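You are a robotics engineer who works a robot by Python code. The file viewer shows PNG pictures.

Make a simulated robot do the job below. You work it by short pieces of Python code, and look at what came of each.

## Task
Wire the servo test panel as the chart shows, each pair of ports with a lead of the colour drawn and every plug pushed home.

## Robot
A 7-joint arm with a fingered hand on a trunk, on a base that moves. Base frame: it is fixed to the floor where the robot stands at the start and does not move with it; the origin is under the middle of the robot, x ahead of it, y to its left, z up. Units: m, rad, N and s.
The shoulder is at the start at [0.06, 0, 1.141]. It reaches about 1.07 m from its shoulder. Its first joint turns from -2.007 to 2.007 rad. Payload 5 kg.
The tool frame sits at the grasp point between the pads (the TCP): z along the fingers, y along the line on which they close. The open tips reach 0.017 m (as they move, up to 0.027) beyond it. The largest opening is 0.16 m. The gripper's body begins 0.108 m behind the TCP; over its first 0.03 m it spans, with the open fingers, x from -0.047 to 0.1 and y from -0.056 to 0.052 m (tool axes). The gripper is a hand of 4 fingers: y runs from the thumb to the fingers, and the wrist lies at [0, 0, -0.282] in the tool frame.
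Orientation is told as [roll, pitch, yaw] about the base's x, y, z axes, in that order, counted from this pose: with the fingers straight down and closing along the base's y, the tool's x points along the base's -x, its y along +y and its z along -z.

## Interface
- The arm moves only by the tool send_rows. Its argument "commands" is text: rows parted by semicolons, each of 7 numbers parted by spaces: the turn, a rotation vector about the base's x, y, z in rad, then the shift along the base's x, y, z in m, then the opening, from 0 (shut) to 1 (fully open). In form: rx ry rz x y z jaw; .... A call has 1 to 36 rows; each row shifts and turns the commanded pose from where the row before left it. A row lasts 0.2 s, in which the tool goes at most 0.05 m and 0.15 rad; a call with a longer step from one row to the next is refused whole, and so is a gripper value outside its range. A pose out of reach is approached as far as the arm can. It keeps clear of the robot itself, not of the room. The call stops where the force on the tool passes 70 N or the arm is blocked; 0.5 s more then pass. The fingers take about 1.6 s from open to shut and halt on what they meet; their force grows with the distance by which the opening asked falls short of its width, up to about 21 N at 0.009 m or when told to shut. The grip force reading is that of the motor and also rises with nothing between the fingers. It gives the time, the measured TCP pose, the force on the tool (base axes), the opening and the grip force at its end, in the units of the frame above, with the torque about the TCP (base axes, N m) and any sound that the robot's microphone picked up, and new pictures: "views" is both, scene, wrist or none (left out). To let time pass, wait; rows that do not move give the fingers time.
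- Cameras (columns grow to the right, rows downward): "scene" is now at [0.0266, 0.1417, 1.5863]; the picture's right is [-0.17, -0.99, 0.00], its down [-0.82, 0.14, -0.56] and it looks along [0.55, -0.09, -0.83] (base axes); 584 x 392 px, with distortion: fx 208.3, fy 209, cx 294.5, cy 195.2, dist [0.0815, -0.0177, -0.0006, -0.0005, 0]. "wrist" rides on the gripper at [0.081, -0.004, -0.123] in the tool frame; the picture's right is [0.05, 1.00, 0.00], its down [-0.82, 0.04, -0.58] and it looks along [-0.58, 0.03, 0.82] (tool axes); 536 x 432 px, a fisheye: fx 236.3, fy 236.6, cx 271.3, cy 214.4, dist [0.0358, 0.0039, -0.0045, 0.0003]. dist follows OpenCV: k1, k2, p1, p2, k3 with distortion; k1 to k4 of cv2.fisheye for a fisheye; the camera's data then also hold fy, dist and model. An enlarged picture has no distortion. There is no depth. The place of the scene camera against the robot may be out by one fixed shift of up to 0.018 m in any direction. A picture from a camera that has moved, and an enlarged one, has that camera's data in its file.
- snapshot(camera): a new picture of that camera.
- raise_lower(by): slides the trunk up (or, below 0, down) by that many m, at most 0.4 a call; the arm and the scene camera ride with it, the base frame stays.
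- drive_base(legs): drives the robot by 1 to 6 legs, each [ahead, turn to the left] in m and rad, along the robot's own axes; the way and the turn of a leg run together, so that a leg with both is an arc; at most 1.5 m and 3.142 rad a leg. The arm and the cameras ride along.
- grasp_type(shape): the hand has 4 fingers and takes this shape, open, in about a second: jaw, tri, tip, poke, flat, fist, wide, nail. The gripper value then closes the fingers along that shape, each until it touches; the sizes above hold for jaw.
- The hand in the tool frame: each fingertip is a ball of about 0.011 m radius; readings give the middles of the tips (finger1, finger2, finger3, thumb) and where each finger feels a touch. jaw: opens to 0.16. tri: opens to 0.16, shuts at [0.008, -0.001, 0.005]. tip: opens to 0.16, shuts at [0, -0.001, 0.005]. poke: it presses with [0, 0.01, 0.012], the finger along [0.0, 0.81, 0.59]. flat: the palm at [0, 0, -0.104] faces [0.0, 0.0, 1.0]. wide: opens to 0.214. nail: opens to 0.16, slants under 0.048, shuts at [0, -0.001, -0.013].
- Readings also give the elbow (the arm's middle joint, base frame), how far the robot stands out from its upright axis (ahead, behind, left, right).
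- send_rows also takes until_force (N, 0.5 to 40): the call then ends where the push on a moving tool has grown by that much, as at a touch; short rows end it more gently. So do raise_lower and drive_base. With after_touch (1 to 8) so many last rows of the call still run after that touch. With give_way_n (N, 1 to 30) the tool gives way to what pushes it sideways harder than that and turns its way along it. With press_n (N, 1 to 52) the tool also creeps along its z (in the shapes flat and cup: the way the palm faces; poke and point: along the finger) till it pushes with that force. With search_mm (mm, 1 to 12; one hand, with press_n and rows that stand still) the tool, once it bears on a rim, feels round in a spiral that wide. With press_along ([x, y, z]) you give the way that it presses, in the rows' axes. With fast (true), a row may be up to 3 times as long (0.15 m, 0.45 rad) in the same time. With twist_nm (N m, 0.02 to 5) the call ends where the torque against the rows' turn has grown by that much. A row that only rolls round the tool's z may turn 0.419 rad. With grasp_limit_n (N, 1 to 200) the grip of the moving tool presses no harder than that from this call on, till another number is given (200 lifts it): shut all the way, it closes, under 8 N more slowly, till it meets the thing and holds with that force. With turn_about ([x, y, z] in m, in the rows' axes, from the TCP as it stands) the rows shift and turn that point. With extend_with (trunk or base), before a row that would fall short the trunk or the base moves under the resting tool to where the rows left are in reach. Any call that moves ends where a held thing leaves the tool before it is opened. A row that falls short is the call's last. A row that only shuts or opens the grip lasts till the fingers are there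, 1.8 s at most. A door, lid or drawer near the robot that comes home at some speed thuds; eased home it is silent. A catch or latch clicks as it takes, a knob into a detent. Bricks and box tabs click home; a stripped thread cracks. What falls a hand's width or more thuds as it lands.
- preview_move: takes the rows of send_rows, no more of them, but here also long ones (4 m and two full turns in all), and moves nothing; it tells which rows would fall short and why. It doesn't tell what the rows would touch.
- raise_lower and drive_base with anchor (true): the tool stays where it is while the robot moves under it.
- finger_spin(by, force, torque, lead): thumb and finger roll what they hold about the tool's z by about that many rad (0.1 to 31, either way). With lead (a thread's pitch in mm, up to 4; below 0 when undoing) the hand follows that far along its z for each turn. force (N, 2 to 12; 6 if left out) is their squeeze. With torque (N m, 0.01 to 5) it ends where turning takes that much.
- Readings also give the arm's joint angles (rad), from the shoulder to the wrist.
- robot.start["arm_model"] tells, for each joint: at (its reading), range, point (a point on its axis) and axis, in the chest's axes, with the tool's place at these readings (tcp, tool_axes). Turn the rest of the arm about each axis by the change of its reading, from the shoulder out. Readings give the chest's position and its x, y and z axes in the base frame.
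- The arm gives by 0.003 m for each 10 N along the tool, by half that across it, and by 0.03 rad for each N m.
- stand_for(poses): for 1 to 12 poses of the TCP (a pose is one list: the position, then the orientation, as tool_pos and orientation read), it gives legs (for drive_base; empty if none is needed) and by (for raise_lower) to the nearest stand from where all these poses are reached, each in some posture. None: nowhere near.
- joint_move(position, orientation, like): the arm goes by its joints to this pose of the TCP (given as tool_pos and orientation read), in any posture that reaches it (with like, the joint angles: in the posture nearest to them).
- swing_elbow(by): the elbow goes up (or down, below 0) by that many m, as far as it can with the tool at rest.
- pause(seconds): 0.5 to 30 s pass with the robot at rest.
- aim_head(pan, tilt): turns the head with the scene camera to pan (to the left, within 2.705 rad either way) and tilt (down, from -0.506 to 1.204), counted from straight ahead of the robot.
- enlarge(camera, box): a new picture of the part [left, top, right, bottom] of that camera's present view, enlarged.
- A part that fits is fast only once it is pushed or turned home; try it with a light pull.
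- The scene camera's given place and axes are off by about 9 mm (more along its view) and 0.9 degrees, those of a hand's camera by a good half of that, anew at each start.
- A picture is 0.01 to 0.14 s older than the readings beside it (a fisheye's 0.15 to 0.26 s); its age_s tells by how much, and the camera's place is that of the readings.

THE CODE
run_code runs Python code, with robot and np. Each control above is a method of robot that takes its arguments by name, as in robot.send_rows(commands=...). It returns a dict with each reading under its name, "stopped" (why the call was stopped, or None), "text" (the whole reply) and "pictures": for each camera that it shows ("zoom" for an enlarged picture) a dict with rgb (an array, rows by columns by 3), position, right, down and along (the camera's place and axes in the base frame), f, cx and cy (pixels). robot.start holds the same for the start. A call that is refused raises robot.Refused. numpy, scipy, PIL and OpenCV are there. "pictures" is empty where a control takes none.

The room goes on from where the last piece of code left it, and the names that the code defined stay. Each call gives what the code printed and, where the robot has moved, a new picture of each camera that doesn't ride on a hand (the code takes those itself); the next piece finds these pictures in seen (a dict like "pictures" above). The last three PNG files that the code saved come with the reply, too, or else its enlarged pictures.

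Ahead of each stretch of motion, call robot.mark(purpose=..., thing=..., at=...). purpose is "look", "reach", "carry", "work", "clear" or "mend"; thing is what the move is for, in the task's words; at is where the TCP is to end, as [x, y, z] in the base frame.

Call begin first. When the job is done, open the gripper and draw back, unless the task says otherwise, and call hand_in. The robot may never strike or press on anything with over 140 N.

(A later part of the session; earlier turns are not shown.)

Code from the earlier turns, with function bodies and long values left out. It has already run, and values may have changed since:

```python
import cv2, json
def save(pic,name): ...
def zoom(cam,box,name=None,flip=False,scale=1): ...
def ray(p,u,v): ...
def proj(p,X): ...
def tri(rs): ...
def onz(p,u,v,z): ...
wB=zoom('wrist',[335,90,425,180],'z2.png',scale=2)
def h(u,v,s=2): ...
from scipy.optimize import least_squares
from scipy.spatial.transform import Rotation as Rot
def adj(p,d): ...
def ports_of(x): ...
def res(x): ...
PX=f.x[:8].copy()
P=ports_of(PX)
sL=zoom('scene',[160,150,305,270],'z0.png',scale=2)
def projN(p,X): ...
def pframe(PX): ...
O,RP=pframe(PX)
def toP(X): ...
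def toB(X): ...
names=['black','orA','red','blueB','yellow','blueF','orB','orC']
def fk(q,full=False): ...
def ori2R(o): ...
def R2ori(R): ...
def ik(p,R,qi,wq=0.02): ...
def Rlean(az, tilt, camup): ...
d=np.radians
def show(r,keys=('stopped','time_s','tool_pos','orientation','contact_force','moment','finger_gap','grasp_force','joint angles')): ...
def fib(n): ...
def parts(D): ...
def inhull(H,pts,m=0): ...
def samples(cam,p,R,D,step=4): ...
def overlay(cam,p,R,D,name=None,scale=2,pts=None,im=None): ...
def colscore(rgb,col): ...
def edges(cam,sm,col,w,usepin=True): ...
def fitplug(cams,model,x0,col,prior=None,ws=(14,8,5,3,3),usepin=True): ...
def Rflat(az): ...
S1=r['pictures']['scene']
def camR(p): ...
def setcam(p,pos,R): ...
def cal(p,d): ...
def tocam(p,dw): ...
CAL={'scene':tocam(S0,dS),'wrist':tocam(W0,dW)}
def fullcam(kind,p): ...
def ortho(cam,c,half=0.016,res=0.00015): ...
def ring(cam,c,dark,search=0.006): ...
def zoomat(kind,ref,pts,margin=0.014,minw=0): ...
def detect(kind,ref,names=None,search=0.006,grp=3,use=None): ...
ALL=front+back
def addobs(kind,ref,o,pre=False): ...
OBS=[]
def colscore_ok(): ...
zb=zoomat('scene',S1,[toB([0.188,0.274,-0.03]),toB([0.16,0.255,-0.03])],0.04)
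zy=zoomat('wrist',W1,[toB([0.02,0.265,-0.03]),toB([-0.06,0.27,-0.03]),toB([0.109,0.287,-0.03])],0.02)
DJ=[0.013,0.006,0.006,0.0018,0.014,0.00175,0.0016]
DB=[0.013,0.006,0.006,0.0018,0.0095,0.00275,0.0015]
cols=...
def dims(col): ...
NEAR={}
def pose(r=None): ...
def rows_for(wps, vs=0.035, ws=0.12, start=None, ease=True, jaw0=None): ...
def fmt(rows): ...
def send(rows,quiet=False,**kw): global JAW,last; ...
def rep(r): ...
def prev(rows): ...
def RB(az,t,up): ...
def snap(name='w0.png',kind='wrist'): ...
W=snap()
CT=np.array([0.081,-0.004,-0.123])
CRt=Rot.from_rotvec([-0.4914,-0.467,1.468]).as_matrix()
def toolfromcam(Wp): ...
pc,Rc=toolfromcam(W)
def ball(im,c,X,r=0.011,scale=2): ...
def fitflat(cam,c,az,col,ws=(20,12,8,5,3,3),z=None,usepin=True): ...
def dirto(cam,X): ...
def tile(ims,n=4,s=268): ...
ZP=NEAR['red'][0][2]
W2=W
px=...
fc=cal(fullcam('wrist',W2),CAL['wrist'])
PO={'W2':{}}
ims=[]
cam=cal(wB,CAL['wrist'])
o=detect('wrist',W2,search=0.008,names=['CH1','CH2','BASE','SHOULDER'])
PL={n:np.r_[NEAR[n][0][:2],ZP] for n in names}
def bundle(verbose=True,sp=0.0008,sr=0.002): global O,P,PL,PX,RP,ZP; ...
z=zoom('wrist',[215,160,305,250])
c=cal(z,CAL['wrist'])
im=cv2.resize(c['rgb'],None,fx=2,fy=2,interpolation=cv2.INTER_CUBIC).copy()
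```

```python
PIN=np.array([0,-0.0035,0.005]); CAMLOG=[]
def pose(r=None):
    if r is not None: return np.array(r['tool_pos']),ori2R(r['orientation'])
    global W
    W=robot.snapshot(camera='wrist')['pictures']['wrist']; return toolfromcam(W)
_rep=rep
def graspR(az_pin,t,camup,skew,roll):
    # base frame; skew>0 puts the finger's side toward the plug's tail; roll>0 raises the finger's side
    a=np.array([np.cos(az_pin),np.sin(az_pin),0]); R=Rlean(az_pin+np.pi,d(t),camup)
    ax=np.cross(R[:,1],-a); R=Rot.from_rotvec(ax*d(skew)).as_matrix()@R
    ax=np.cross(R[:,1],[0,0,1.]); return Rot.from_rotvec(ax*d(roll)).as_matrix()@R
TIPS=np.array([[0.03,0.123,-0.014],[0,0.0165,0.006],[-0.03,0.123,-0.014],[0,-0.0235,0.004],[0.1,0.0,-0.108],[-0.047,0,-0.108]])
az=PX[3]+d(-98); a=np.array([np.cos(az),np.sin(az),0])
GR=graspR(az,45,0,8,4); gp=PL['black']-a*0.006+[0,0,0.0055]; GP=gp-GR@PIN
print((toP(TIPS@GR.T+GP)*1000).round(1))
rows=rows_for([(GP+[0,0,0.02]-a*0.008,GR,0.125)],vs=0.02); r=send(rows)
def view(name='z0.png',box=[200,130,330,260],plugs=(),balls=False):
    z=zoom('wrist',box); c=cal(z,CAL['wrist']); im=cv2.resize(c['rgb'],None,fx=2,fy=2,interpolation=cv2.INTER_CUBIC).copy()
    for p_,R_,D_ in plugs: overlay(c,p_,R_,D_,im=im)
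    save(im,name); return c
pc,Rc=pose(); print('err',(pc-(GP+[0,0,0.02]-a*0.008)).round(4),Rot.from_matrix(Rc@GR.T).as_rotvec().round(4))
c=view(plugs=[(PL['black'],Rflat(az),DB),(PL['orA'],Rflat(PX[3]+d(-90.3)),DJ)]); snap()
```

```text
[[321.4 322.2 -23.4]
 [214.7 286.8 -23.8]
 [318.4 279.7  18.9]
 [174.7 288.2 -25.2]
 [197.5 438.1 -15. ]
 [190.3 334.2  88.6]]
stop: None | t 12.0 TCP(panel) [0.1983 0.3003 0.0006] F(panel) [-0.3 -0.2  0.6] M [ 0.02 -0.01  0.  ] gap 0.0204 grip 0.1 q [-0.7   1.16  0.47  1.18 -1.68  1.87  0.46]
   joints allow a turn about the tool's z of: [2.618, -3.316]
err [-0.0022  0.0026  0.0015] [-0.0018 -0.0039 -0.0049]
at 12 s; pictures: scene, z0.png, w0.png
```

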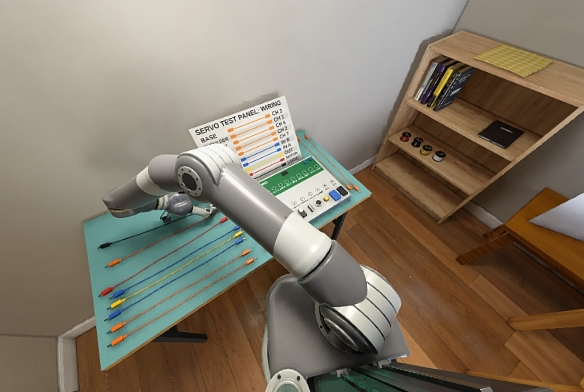

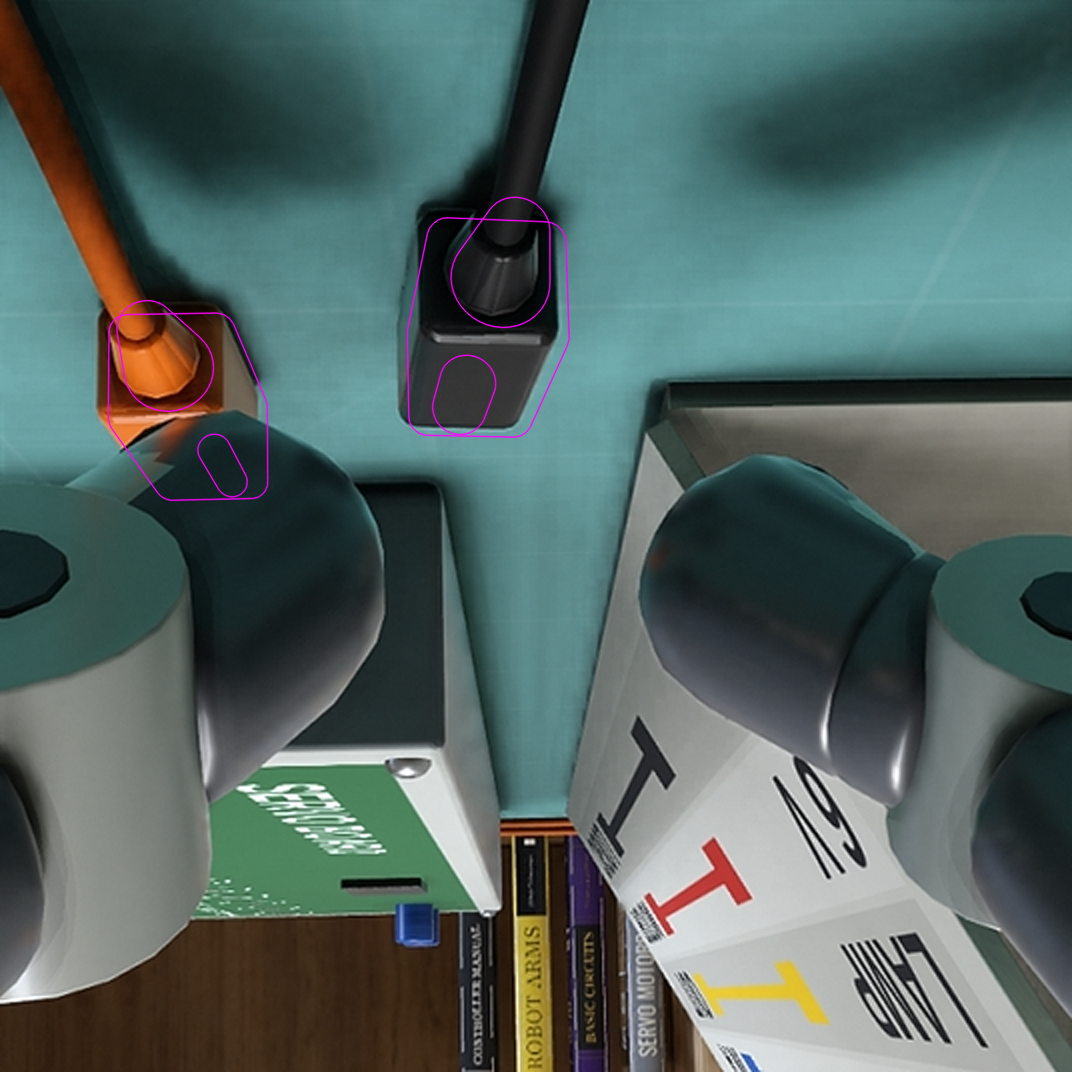

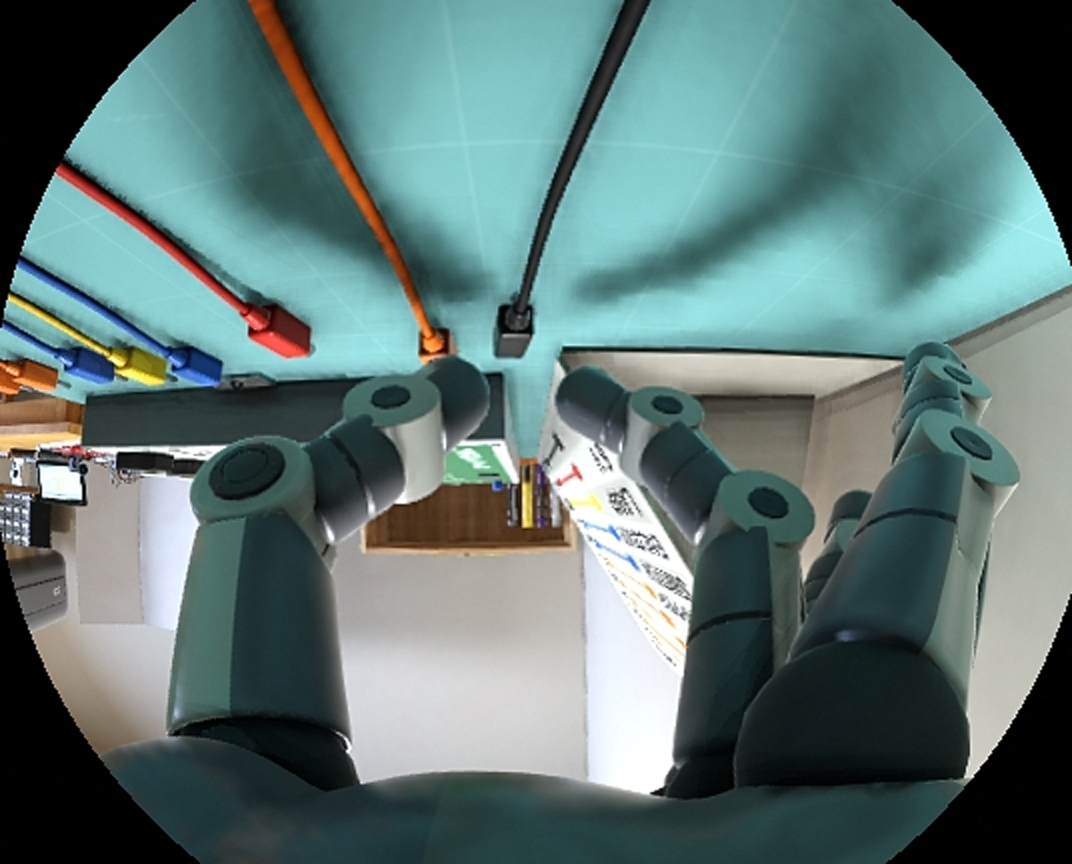

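```python
W3=W; pl={}
for n,azd in [('black',-98),('red',-86),('blueB',-90.4),('yellow',-90)]:
    cam=cal(zoomat('wrist',W3,PL[n],0.022),CAL['wrist']); c_,az_,E,e=fitflat(cam,PL[n],PX[3]+d(azd),cols[n],ws=(20,12,8,5,3),usepin=False); pl[n]=dirto(cam,c_); print(n,toP(c_).round(4),np.degrees(az_-PX[3]).round(1),len(E),round(e,2))
OBS.append(dict(kind='wrist',pos=np.array(W3['position']),R=camR(W3),names=[],d=np.zeros((0,3)),pre=False,pl=pl))
def intool(c,u,v,pc,Rc,dist=None):
    o,dv=ray(c,*h(u,v)); o=(o-pc)@Rc; dv=dv@Rc
    t=(np.array([0,-0.001,0.005])-o)@dv if dist is None else dist
    return o+dv*t
print('thumb edge',intool(c,384,578,pc,Rc).round(4),'finger edge',intool(c,640,590,pc,Rc).round(4)); print(r['fingertips'])
f=bundle(); print(toP(PL['black']))
```

```text
black [ 0.1929  0.2844 -0.03  ] -97.8 123 0.66
red [ 0.1113  0.2973 -0.03  ] -87.9 142 0.84
blueB [ 0.0514  0.269  -0.03  ] -93.3 169 0.73
yellow [ 0.0235  0.2781 -0.03  ] -93.9 178 0.83
thumb edge [ 0.0004 -0.012   0.0042] finger edge [0.0002 0.0083 0.0045]
[[0.0303, 0.1239, -0.0147], [0.0007, 0.0206, 0.0058], [-0.0299, 0.1243, -0.0146], [-0.0004, -0.0234, 0.0043]]
rms 0.32 O [ 0.6191 -0.1741  0.8556] yaw 0.2674 ZP 0.8256 sd [0.0024 0.0018 0.0031 0.0031]
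wrist [ 0.0037  0.001   0.0057 -0.0057  0.0026 -0.0064] [0.0023 0.0029 0.0028 0.0018 0.0023 0.0018]
scene [ 0.0156  0.0009 -0.0158  0.0171 -0.0014 -0.0015] base [-0.0022 -0.0004  0.0001]
[[ 0.2 -0.1 -0.7  1.4 -0.7  0.1]
 [-0.3  0.1 -0.1  0.1 -0.2 -0.1]
 [-0.1  0.2  0.4 -0.1  1.1  0.4]
 [ 0.1 -0.2  0.2 -0.2 -0.2  0.1]
 [-0.3 -0.3 -0.3  0.2 -0.9 -1.6]
 [ 0.4  0.4  0.6 -1.4  1.5  0.7]]
[ 0.19366296  0.28146132 -0.02993937]
at 12 s; pictures: 079_zoom.png, 080_zoom.png, 081_zoom.png
```

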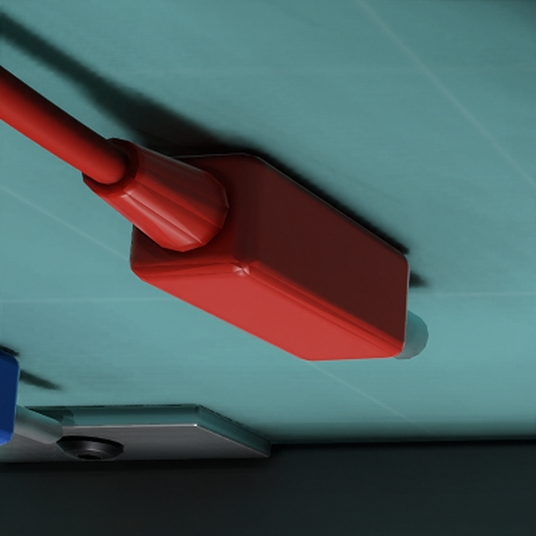

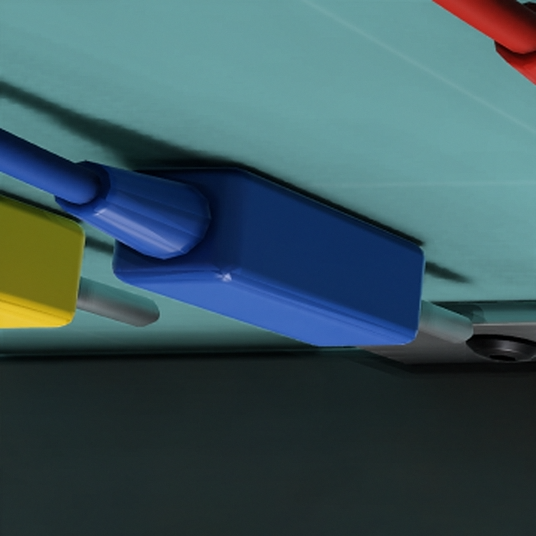

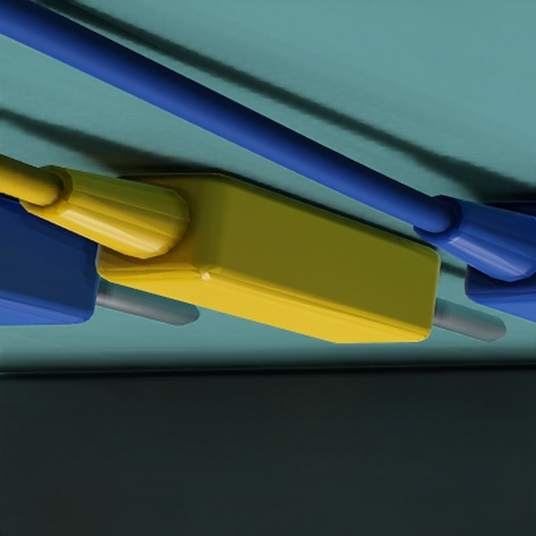

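```python
PIN=np.array([0,-0.0016,0.005])
gp=toB([0.1931,0.2820,0])*[1,1,0]+[0,0,ZP+0.0055]-a*0.006; GP=gp-GR@PIN
rows=rows_for([(GP+[0,0,0.010],GR,0.125)],vs=0.007,ease=False)
rows=np.r_[rows,[[0,0,0,0,0,-0.002,0.125]]*8]
r=send(rows,until_force=2.0)
pc,Rc=pose(); print('pinch height over table',(pc+Rc@PIN)[2]-(ZP-0.006),(toP(pc+Rc@PIN)).round(4), r['fingertips'])
c=view(plugs=[(PL['black'],Rflat(az),DB)]); snap()
```

```text
stop: stopped in row 6: the force on the tool changed by as much as was asked; the commanded pose now lies on the row's line, as far along as the tool got | t 13.7 TCP(panel) [ 0.1962  0.2903 -0.0126] F(panel) [0.  0.5 0. ] M [-0.01  0.03  0.02] gap 0.0204 grip 0.0 q [-0.67  1.17  0.5   1.22 -1.71  1.84  0.5 ]
   joints allow a turn about the tool's z of: [2.443, -3.491] | stopped in row 6: the force on the tool changed by as much as was asked; the commanded pose now lies on the row's line, as far along as the tool got
pinch height over table 0.020124109580611726 [ 0.195   0.2859 -0.0158] [[0.0303, 0.1239, -0.0147], [0.0007, 0.0206, 0.0058], [-0.0299, 0.1243, -0.0146], [-0.0004, -0.0234, 0.0043]]
at 14 s; pictures: scene, z0.png, w0.png
```

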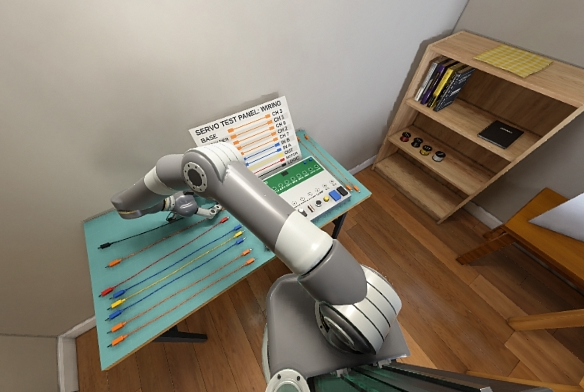

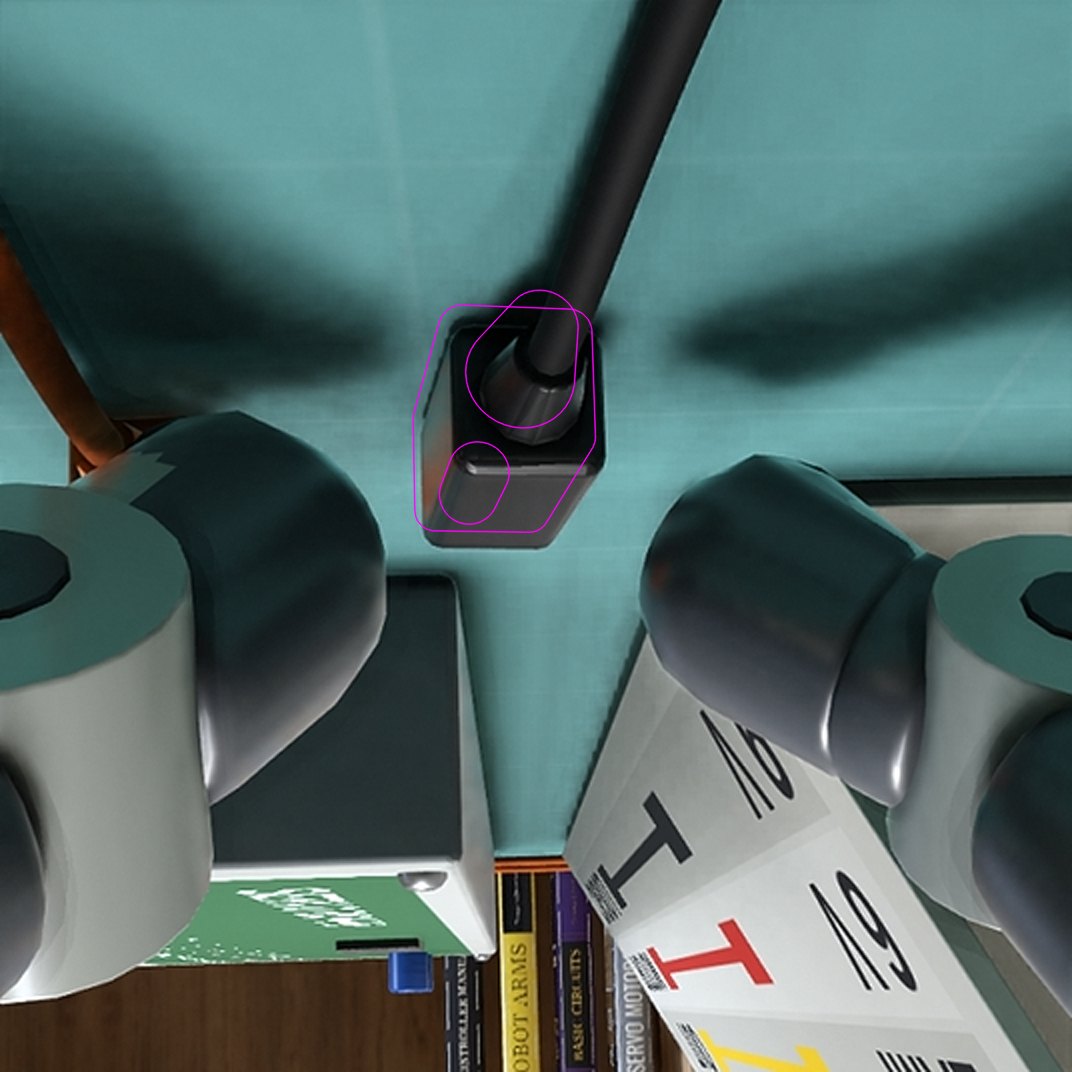

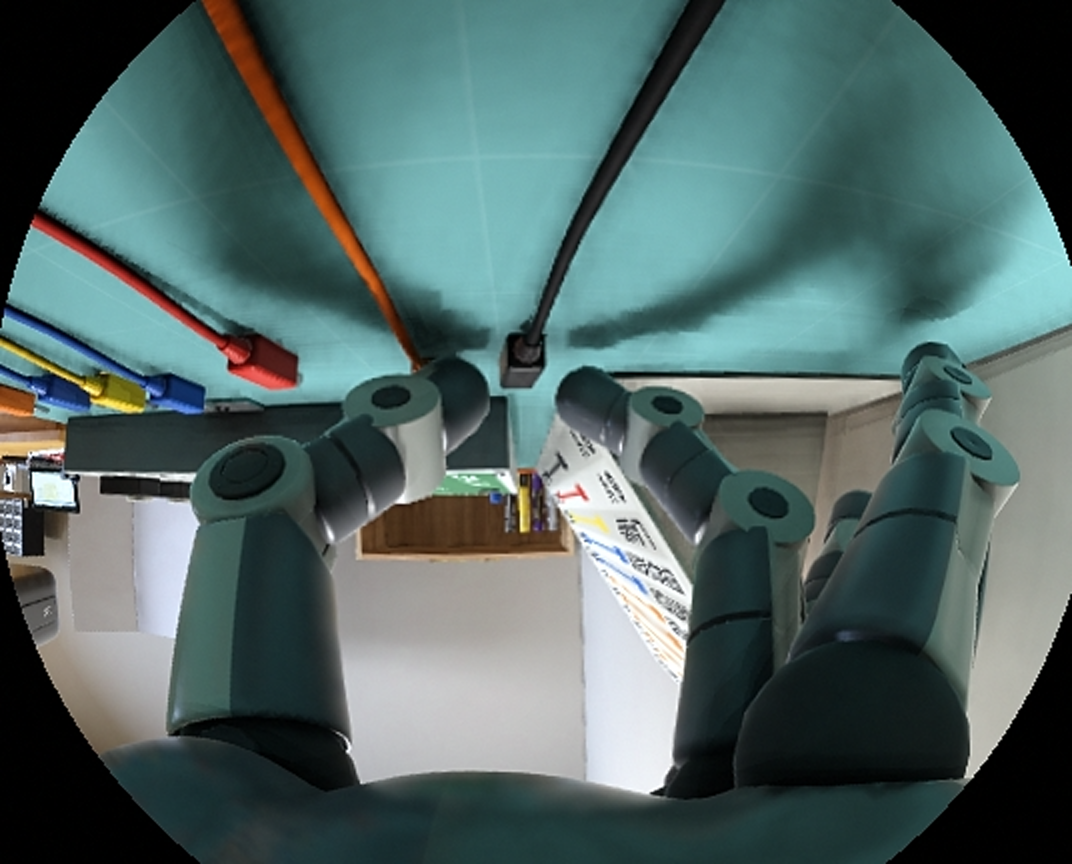

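```python
def rep(r):
    p,R=pose(r)
    print('stop:',(r['stopped'] or '')[:70],'| t',r['time_s'],'TCP',toP(p).round(4),'F',(np.array(r['contact_force'])@RP).round(1),'M',(np.array(r['moment'])@RP).round(2),'gap',r['finger_gap'],'grip',r['grasp_force'],'q',np.round(r['joint angles'],2))
    known=('time_s','tool_pos','orientation','contact_force','moment','finger_gap','grasp_force','shape','fingertips','joint angles','elbow','trunk travel','robot x','stands out','chest','head pan','joints allow')
    ex=[l for l in r['text'].split('\n') if not l.startswith(known) and l!=r['stopped']]
    if ex: print('  ',' | '.join(ex))
dv=RP@np.array([0,0.0003,-0.0015])
r=send([[0,0,0,*dv,0.125]]*8,until_force=3.0)
pc,Rc=pose(); print('pinch height over table',(pc+Rc@PIN)[2]-(ZP-0.006),(toP(pc+Rc@PIN)).round(4), r['fingertips'])
c=view(plugs=[(PL['black'],Rflat(az),DB)]); snap()
```

```text
stop: stopped in row 4: the force on the tool changed by as much as was aske | t 14.9 TCP [ 0.197   0.2909 -0.0145] F [-0.6  0.5  1. ] M [-0.05  0.02 -0.04] gap 0.0205 grip 0.0 q [-0.67  1.18  0.5   1.21 -1.71  1.84  0.5 ]
   touch: [-, -, -, [0.0068, -0.0261, 0.0187]]
pinch height over table 0.017873989719096484 [ 0.1963  0.2876 -0.0181] [[0.0303, 0.1239, -0.0147], [0.0007, 0.0206, 0.0058], [-0.0299, 0.1243, -0.0146], [-0.0004, -0.0234, 0.0043]]
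at 15 s; pictures: scene, z0.png, w0.png
```

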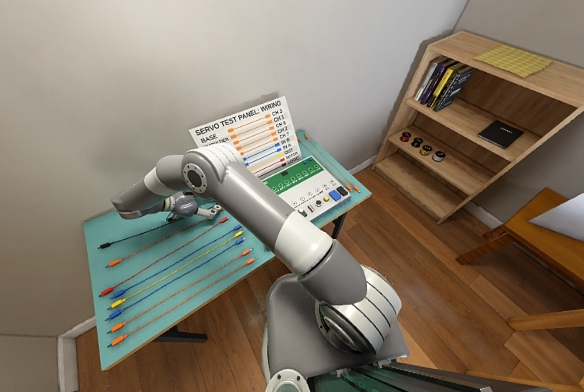

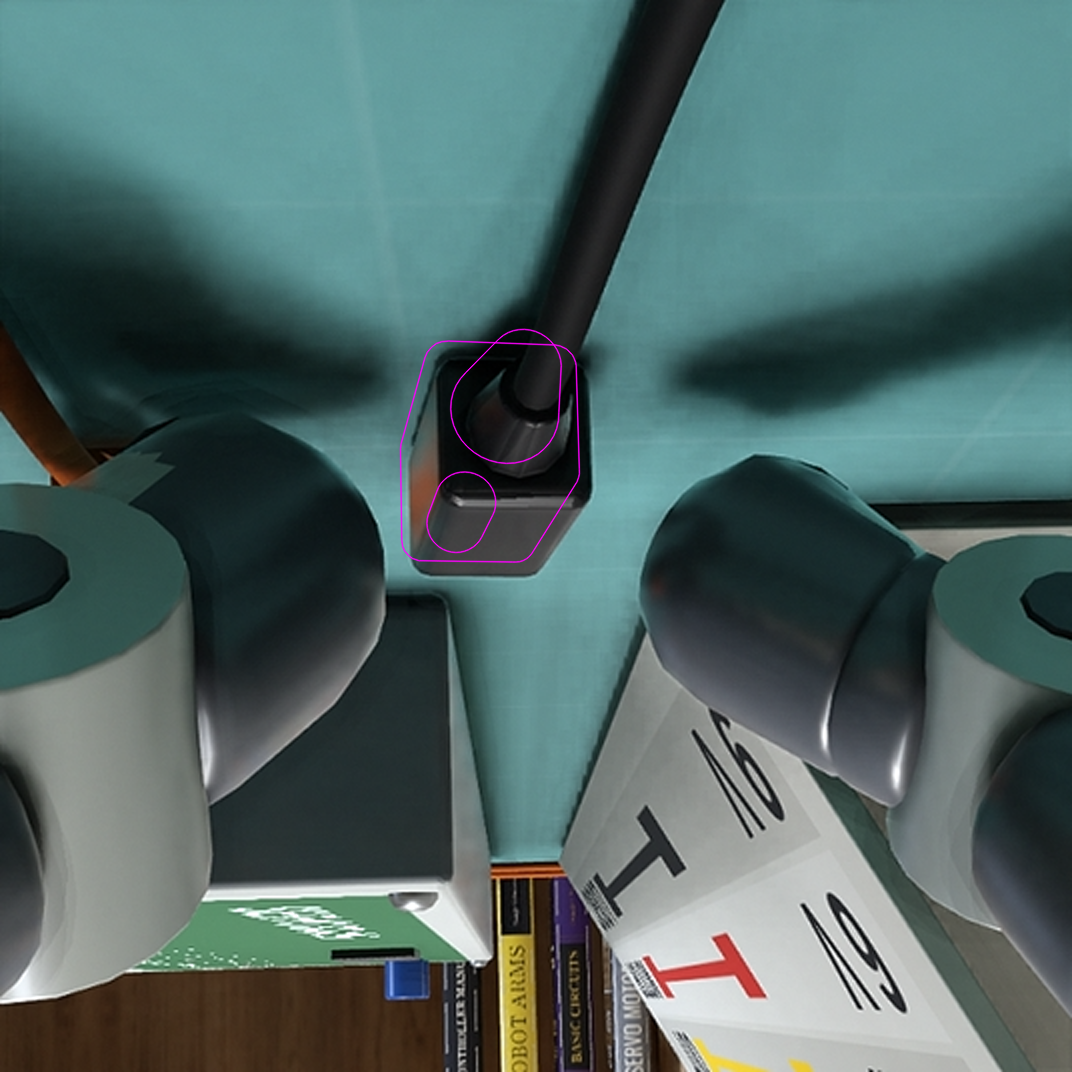

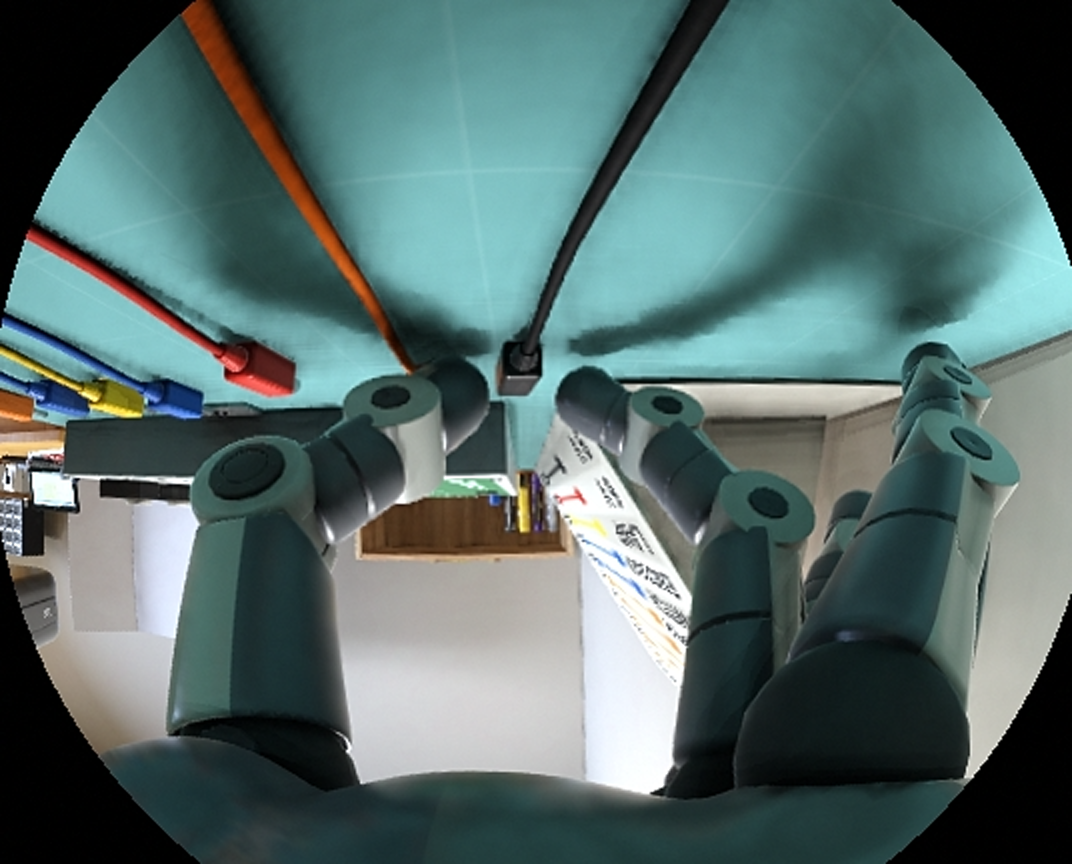

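```python
robot.mark(purpose='reach',thing='black lead, first plug',at=pc.tolist())
piv=pc+Rc@np.array([0.0068,-0.0261,0.0187]); ax=np.cross(Rc[:,1],[0,0,1.]); ax/=np.linalg.norm(ax)
Q=Rot.from_rotvec(-ax*d(1.5)); dp=Q.apply(pc-piv)+piv-pc+RP@[-0.001,0,0]
r=send([[*Q.as_rotvec(),*dp,0.125],[0,0,0,0,0,0,0.0],[0,0,0,0,0,0,0.0]])
pc,Rc=pose(); print('pinch height over table',(pc+Rc@PIN)[2]-(ZP-0.006),(toP(pc+Rc@PIN)).round(4), r['fingertips'])
c=view(plugs=[]); snap()
```

```text
stop:  | t 16.4 TCP [ 0.197   0.2889 -0.0157] F [-1.4  1.1  8.8] M [-0.13 -0.18  0.1 ] gap 0.0061 grip 21.5 q [-0.67  1.18  0.5   1.2  -1.7   1.85  0.47]
   mean force: [-0.73, -0.25, 2.72] | touch: [[0.0376, 0.1147, -0.0017], [0.0039, 0.0043, 0.0084], -, [0.0029, -0.0071, 0.0081]]
pinch height over table 0.019307408910779533 [ 0.1964  0.2859 -0.0166] [[0.0301, 0.1159, -0.0086], [0.0, 0.0113, 0.0049], [-0.0307, 0.1152, -0.007], [0.0001, -0.0153, 0.0036]]
at 16 s; pictures: scene, z0.png, w0.png
```

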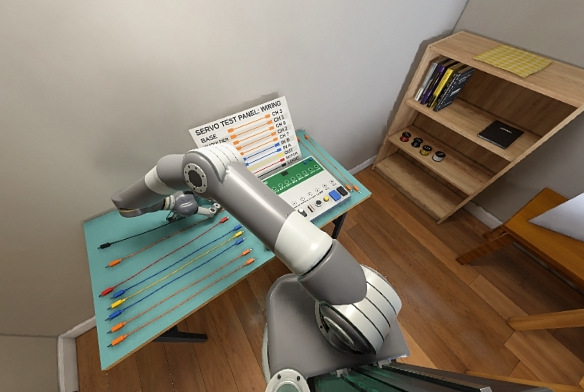

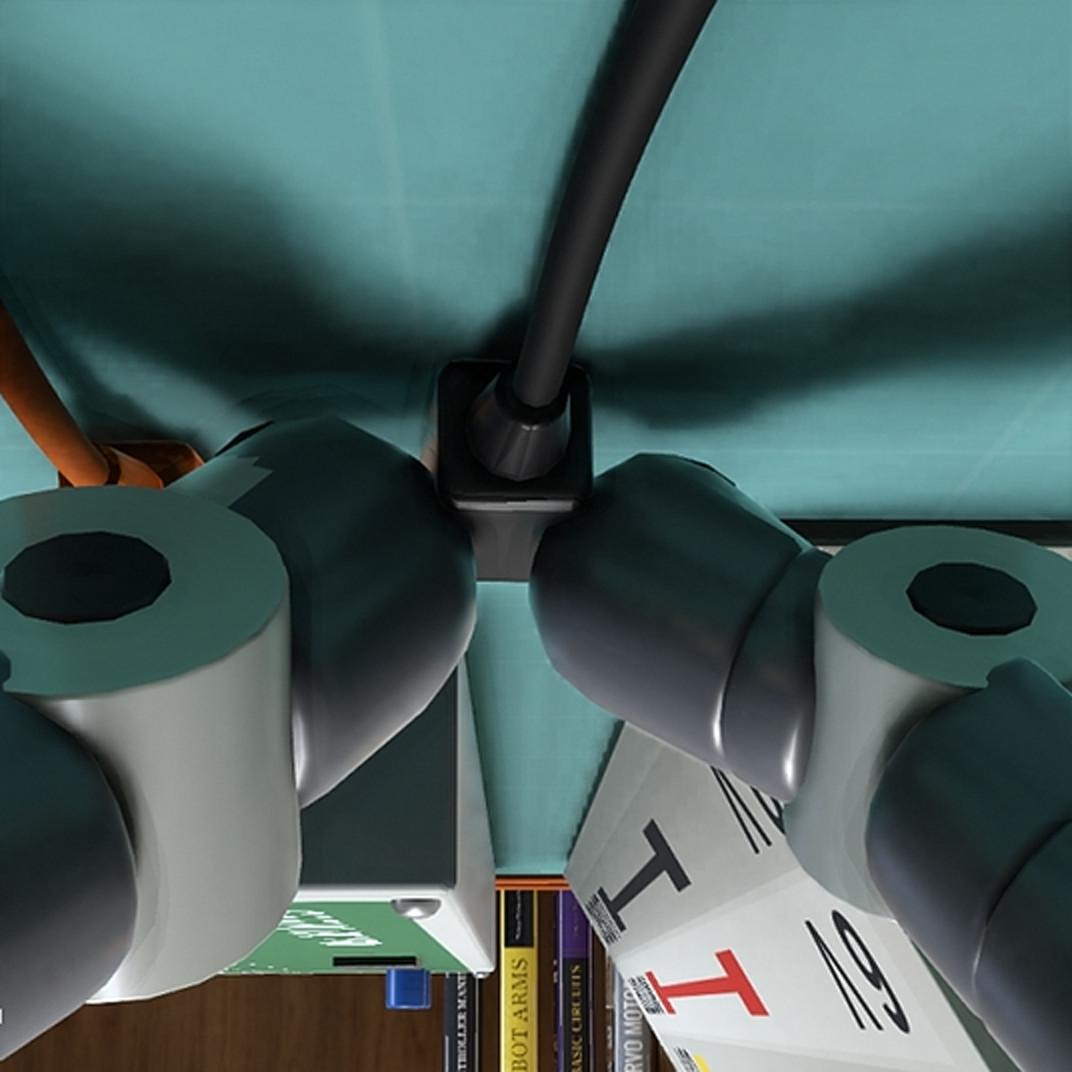

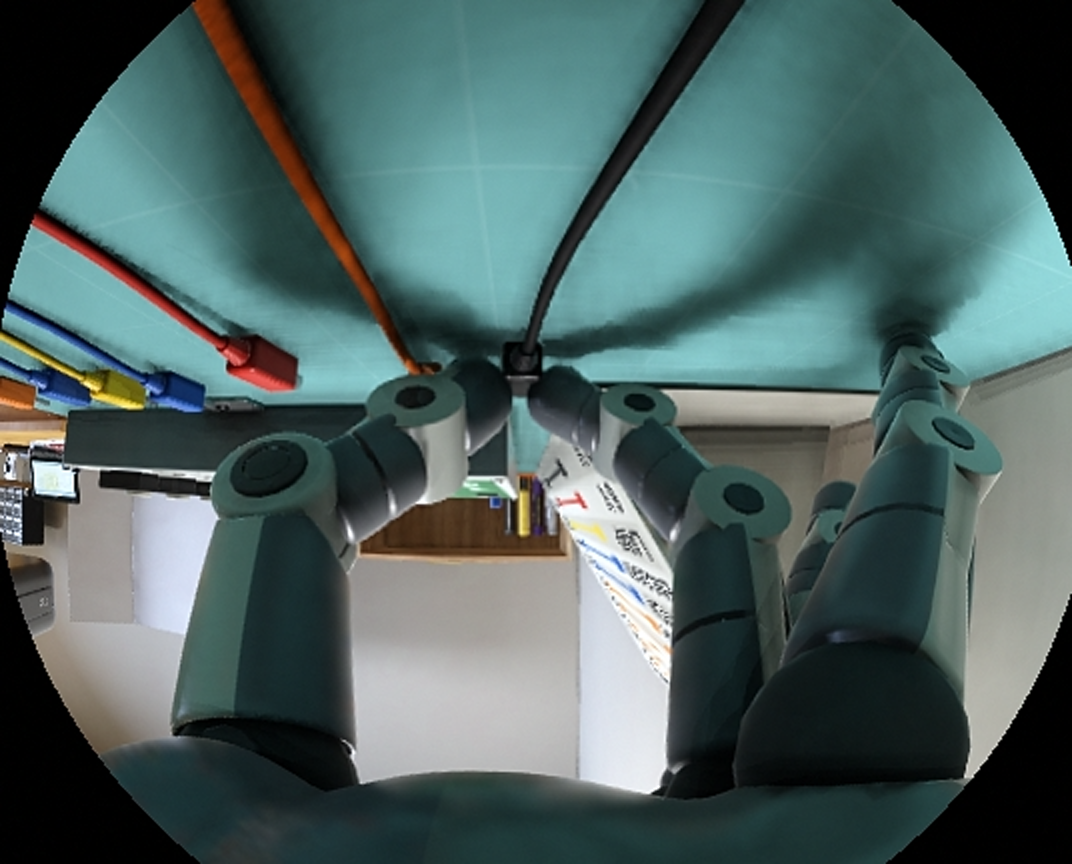

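```python
robot.mark(purpose='carry',thing='black lead, first plug',at=(P['9V']+[0,0,0.03]).tolist())
r=send([[0,0,0,*(RP@[-0.001,0.001,0.004]),0],[0,0,0,*(RP@[-0.002,0.001,0.008]),0],[0,0,0,*(RP@[-0.004,0.001,0.008]),0],[0,0,0,*(RP@[-0.004,0,0.006]),0],[0,0,0,0,0,0,0]])
pc,Rc=pose(); print(r['fingertips'])
c=view(box=[225,150,300,225]); snap()
```

```text
stop: stopped in row 4: the held thing left the tool; the commanded pose is  | t 17.7 TCP [ 0.1917  0.2933 -0.0007] F [ 0.8 -0.3 -0.4] M [ 0.02 -0.01  0.02] gap 0.0043 grip 20.8 q [-0.67  1.15  0.49  1.22 -1.69  1.86  0.46]
[[0.0306, 0.0957, 0.0037], [-0.0001, 0.0055, 0.0045], [-0.0299, 0.099, 0.003], [0.0002, -0.0103, 0.0017]]
at 18 s; pictures: scene, z0.png, w0.png
```

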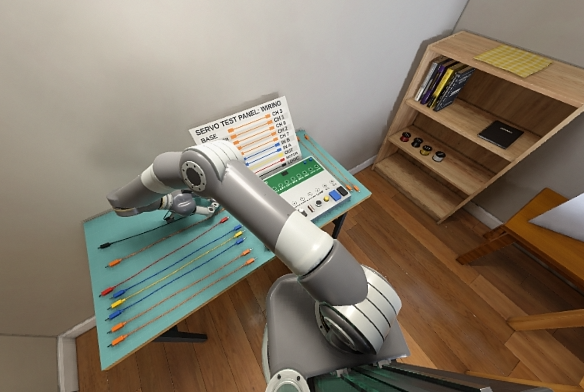

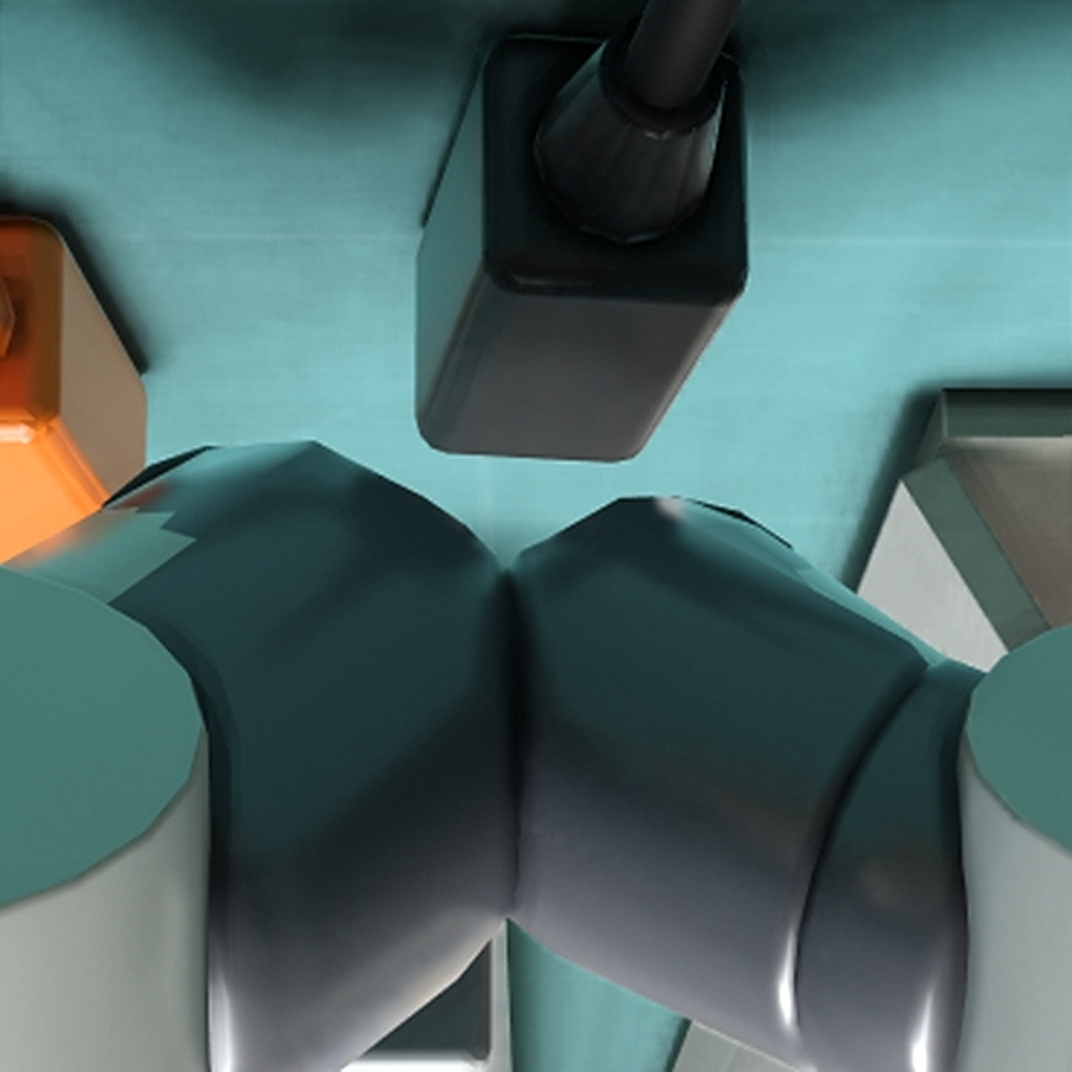

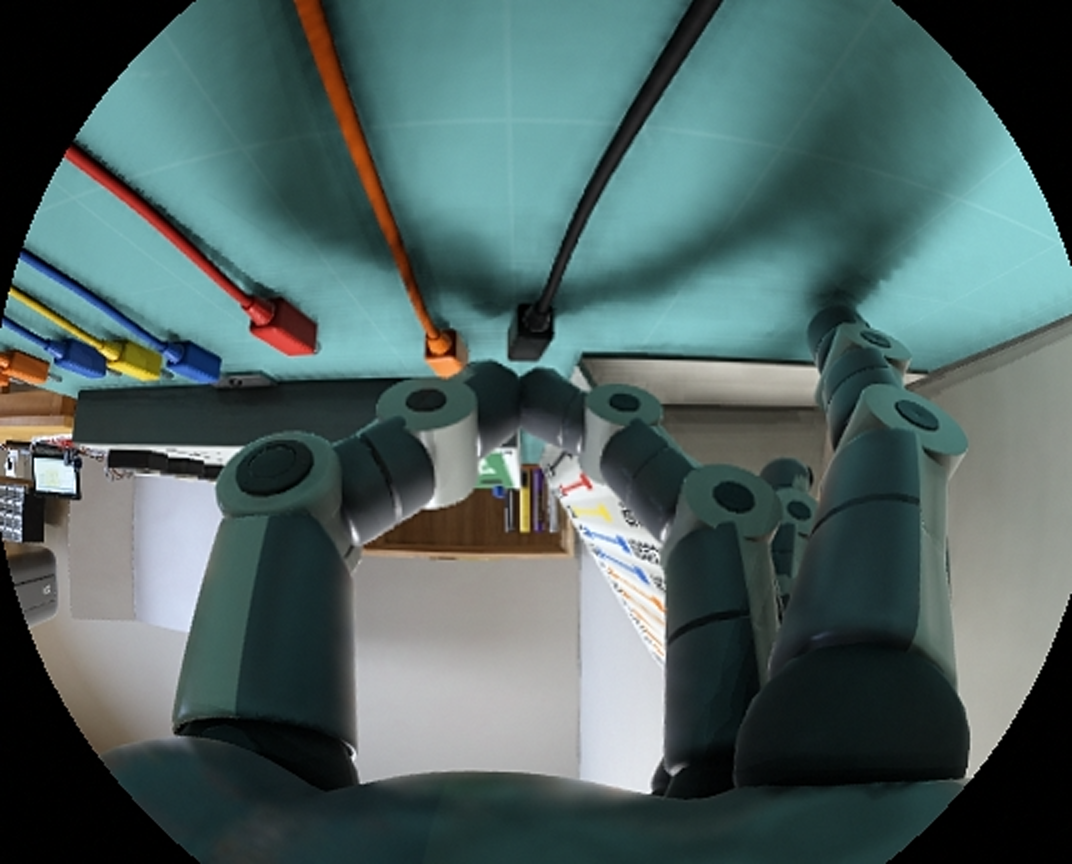

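```python
robot.mark(purpose='mend',thing='black lead, first plug',at=toB([0.194,0.288,-0.03]).tolist())
tR=RB(100,8,0); tp=toB([0.192,0.298,0.02])
r=send(rows_for([(toB([0.19,0.305,0.018]),RB(97,32,0),0.14),(tp,tR,0.3)])); print(r['fingertips'])
r=robot.grasp_type(shape='nail'); last=r; JAW=1.0; rep(r); print(r['fingertips'])
r=send([[0,0,0,0,0,0,0.14],[0,0,0,0,0,0,0.14],[0,0,0,0,0,0,0.14]]); print(r['fingertips'])
pc,Rc=pose(); c=view(box=[190,130,350,290]); snap()
zoomat('scene',S1,pc,0.09); save(cv2.resize(_['rgb'] if False else zoomat('scene',S1,pc,0.09)['rgb'],None,fx=2,fy=2,interpolation=cv2.INTER_CUBIC),'z1.png')
```

```text
stop:  | t 19.9 TCP [0.1921 0.2988 0.0209] F [0.5 1.2 0. ] M [ 0.    0.   -0.01] gap 0.0482 grip 0.0 q [-0.15  1.02  0.92  1.52 -1.39  1.36  0.36]
[[0.0304, 0.1256, -0.0156], [0.0007, 0.0336, 0.0061], [-0.0305, 0.124, -0.0145], [-0.0002, -0.0368, 0.0046]]
stop:  | t 20.8 TCP [0.1921 0.2985 0.0208] F [ 1.4 -0.1 -1. ] M [-0.    0.02 -0.02] gap 0.159 grip 0.1 q [-0.15  1.02  0.92  1.52 -1.39  1.36  0.36]
[[0.0304, 0.1256, -0.0156], [-0.0001, 0.0893, 0.0066], [-0.0305, 0.124, -0.0145], [0.0002, -0.0892, 0.0058]]
stop:  | t 24.2 TCP [0.1921 0.2985 0.0208] F [0.5 0.3 0.2] M [-0.01 -0.01  0.  ] gap 0.0223 grip 0.0 q [-0.15  1.02  0.92  1.52 -1.39  1.36  0.36]
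   mean force: [-0.03, -0.15, -0.1]
[[0.0304, 0.1256, -0.0156], [-0.0003, 0.0223, -0.0124], [-0.0305, 0.1247, -0.0148], [-0.0006, -0.0234, -0.0144]]
at 24 s; pictures: scene, z0.png, w0.png, z1.png
```

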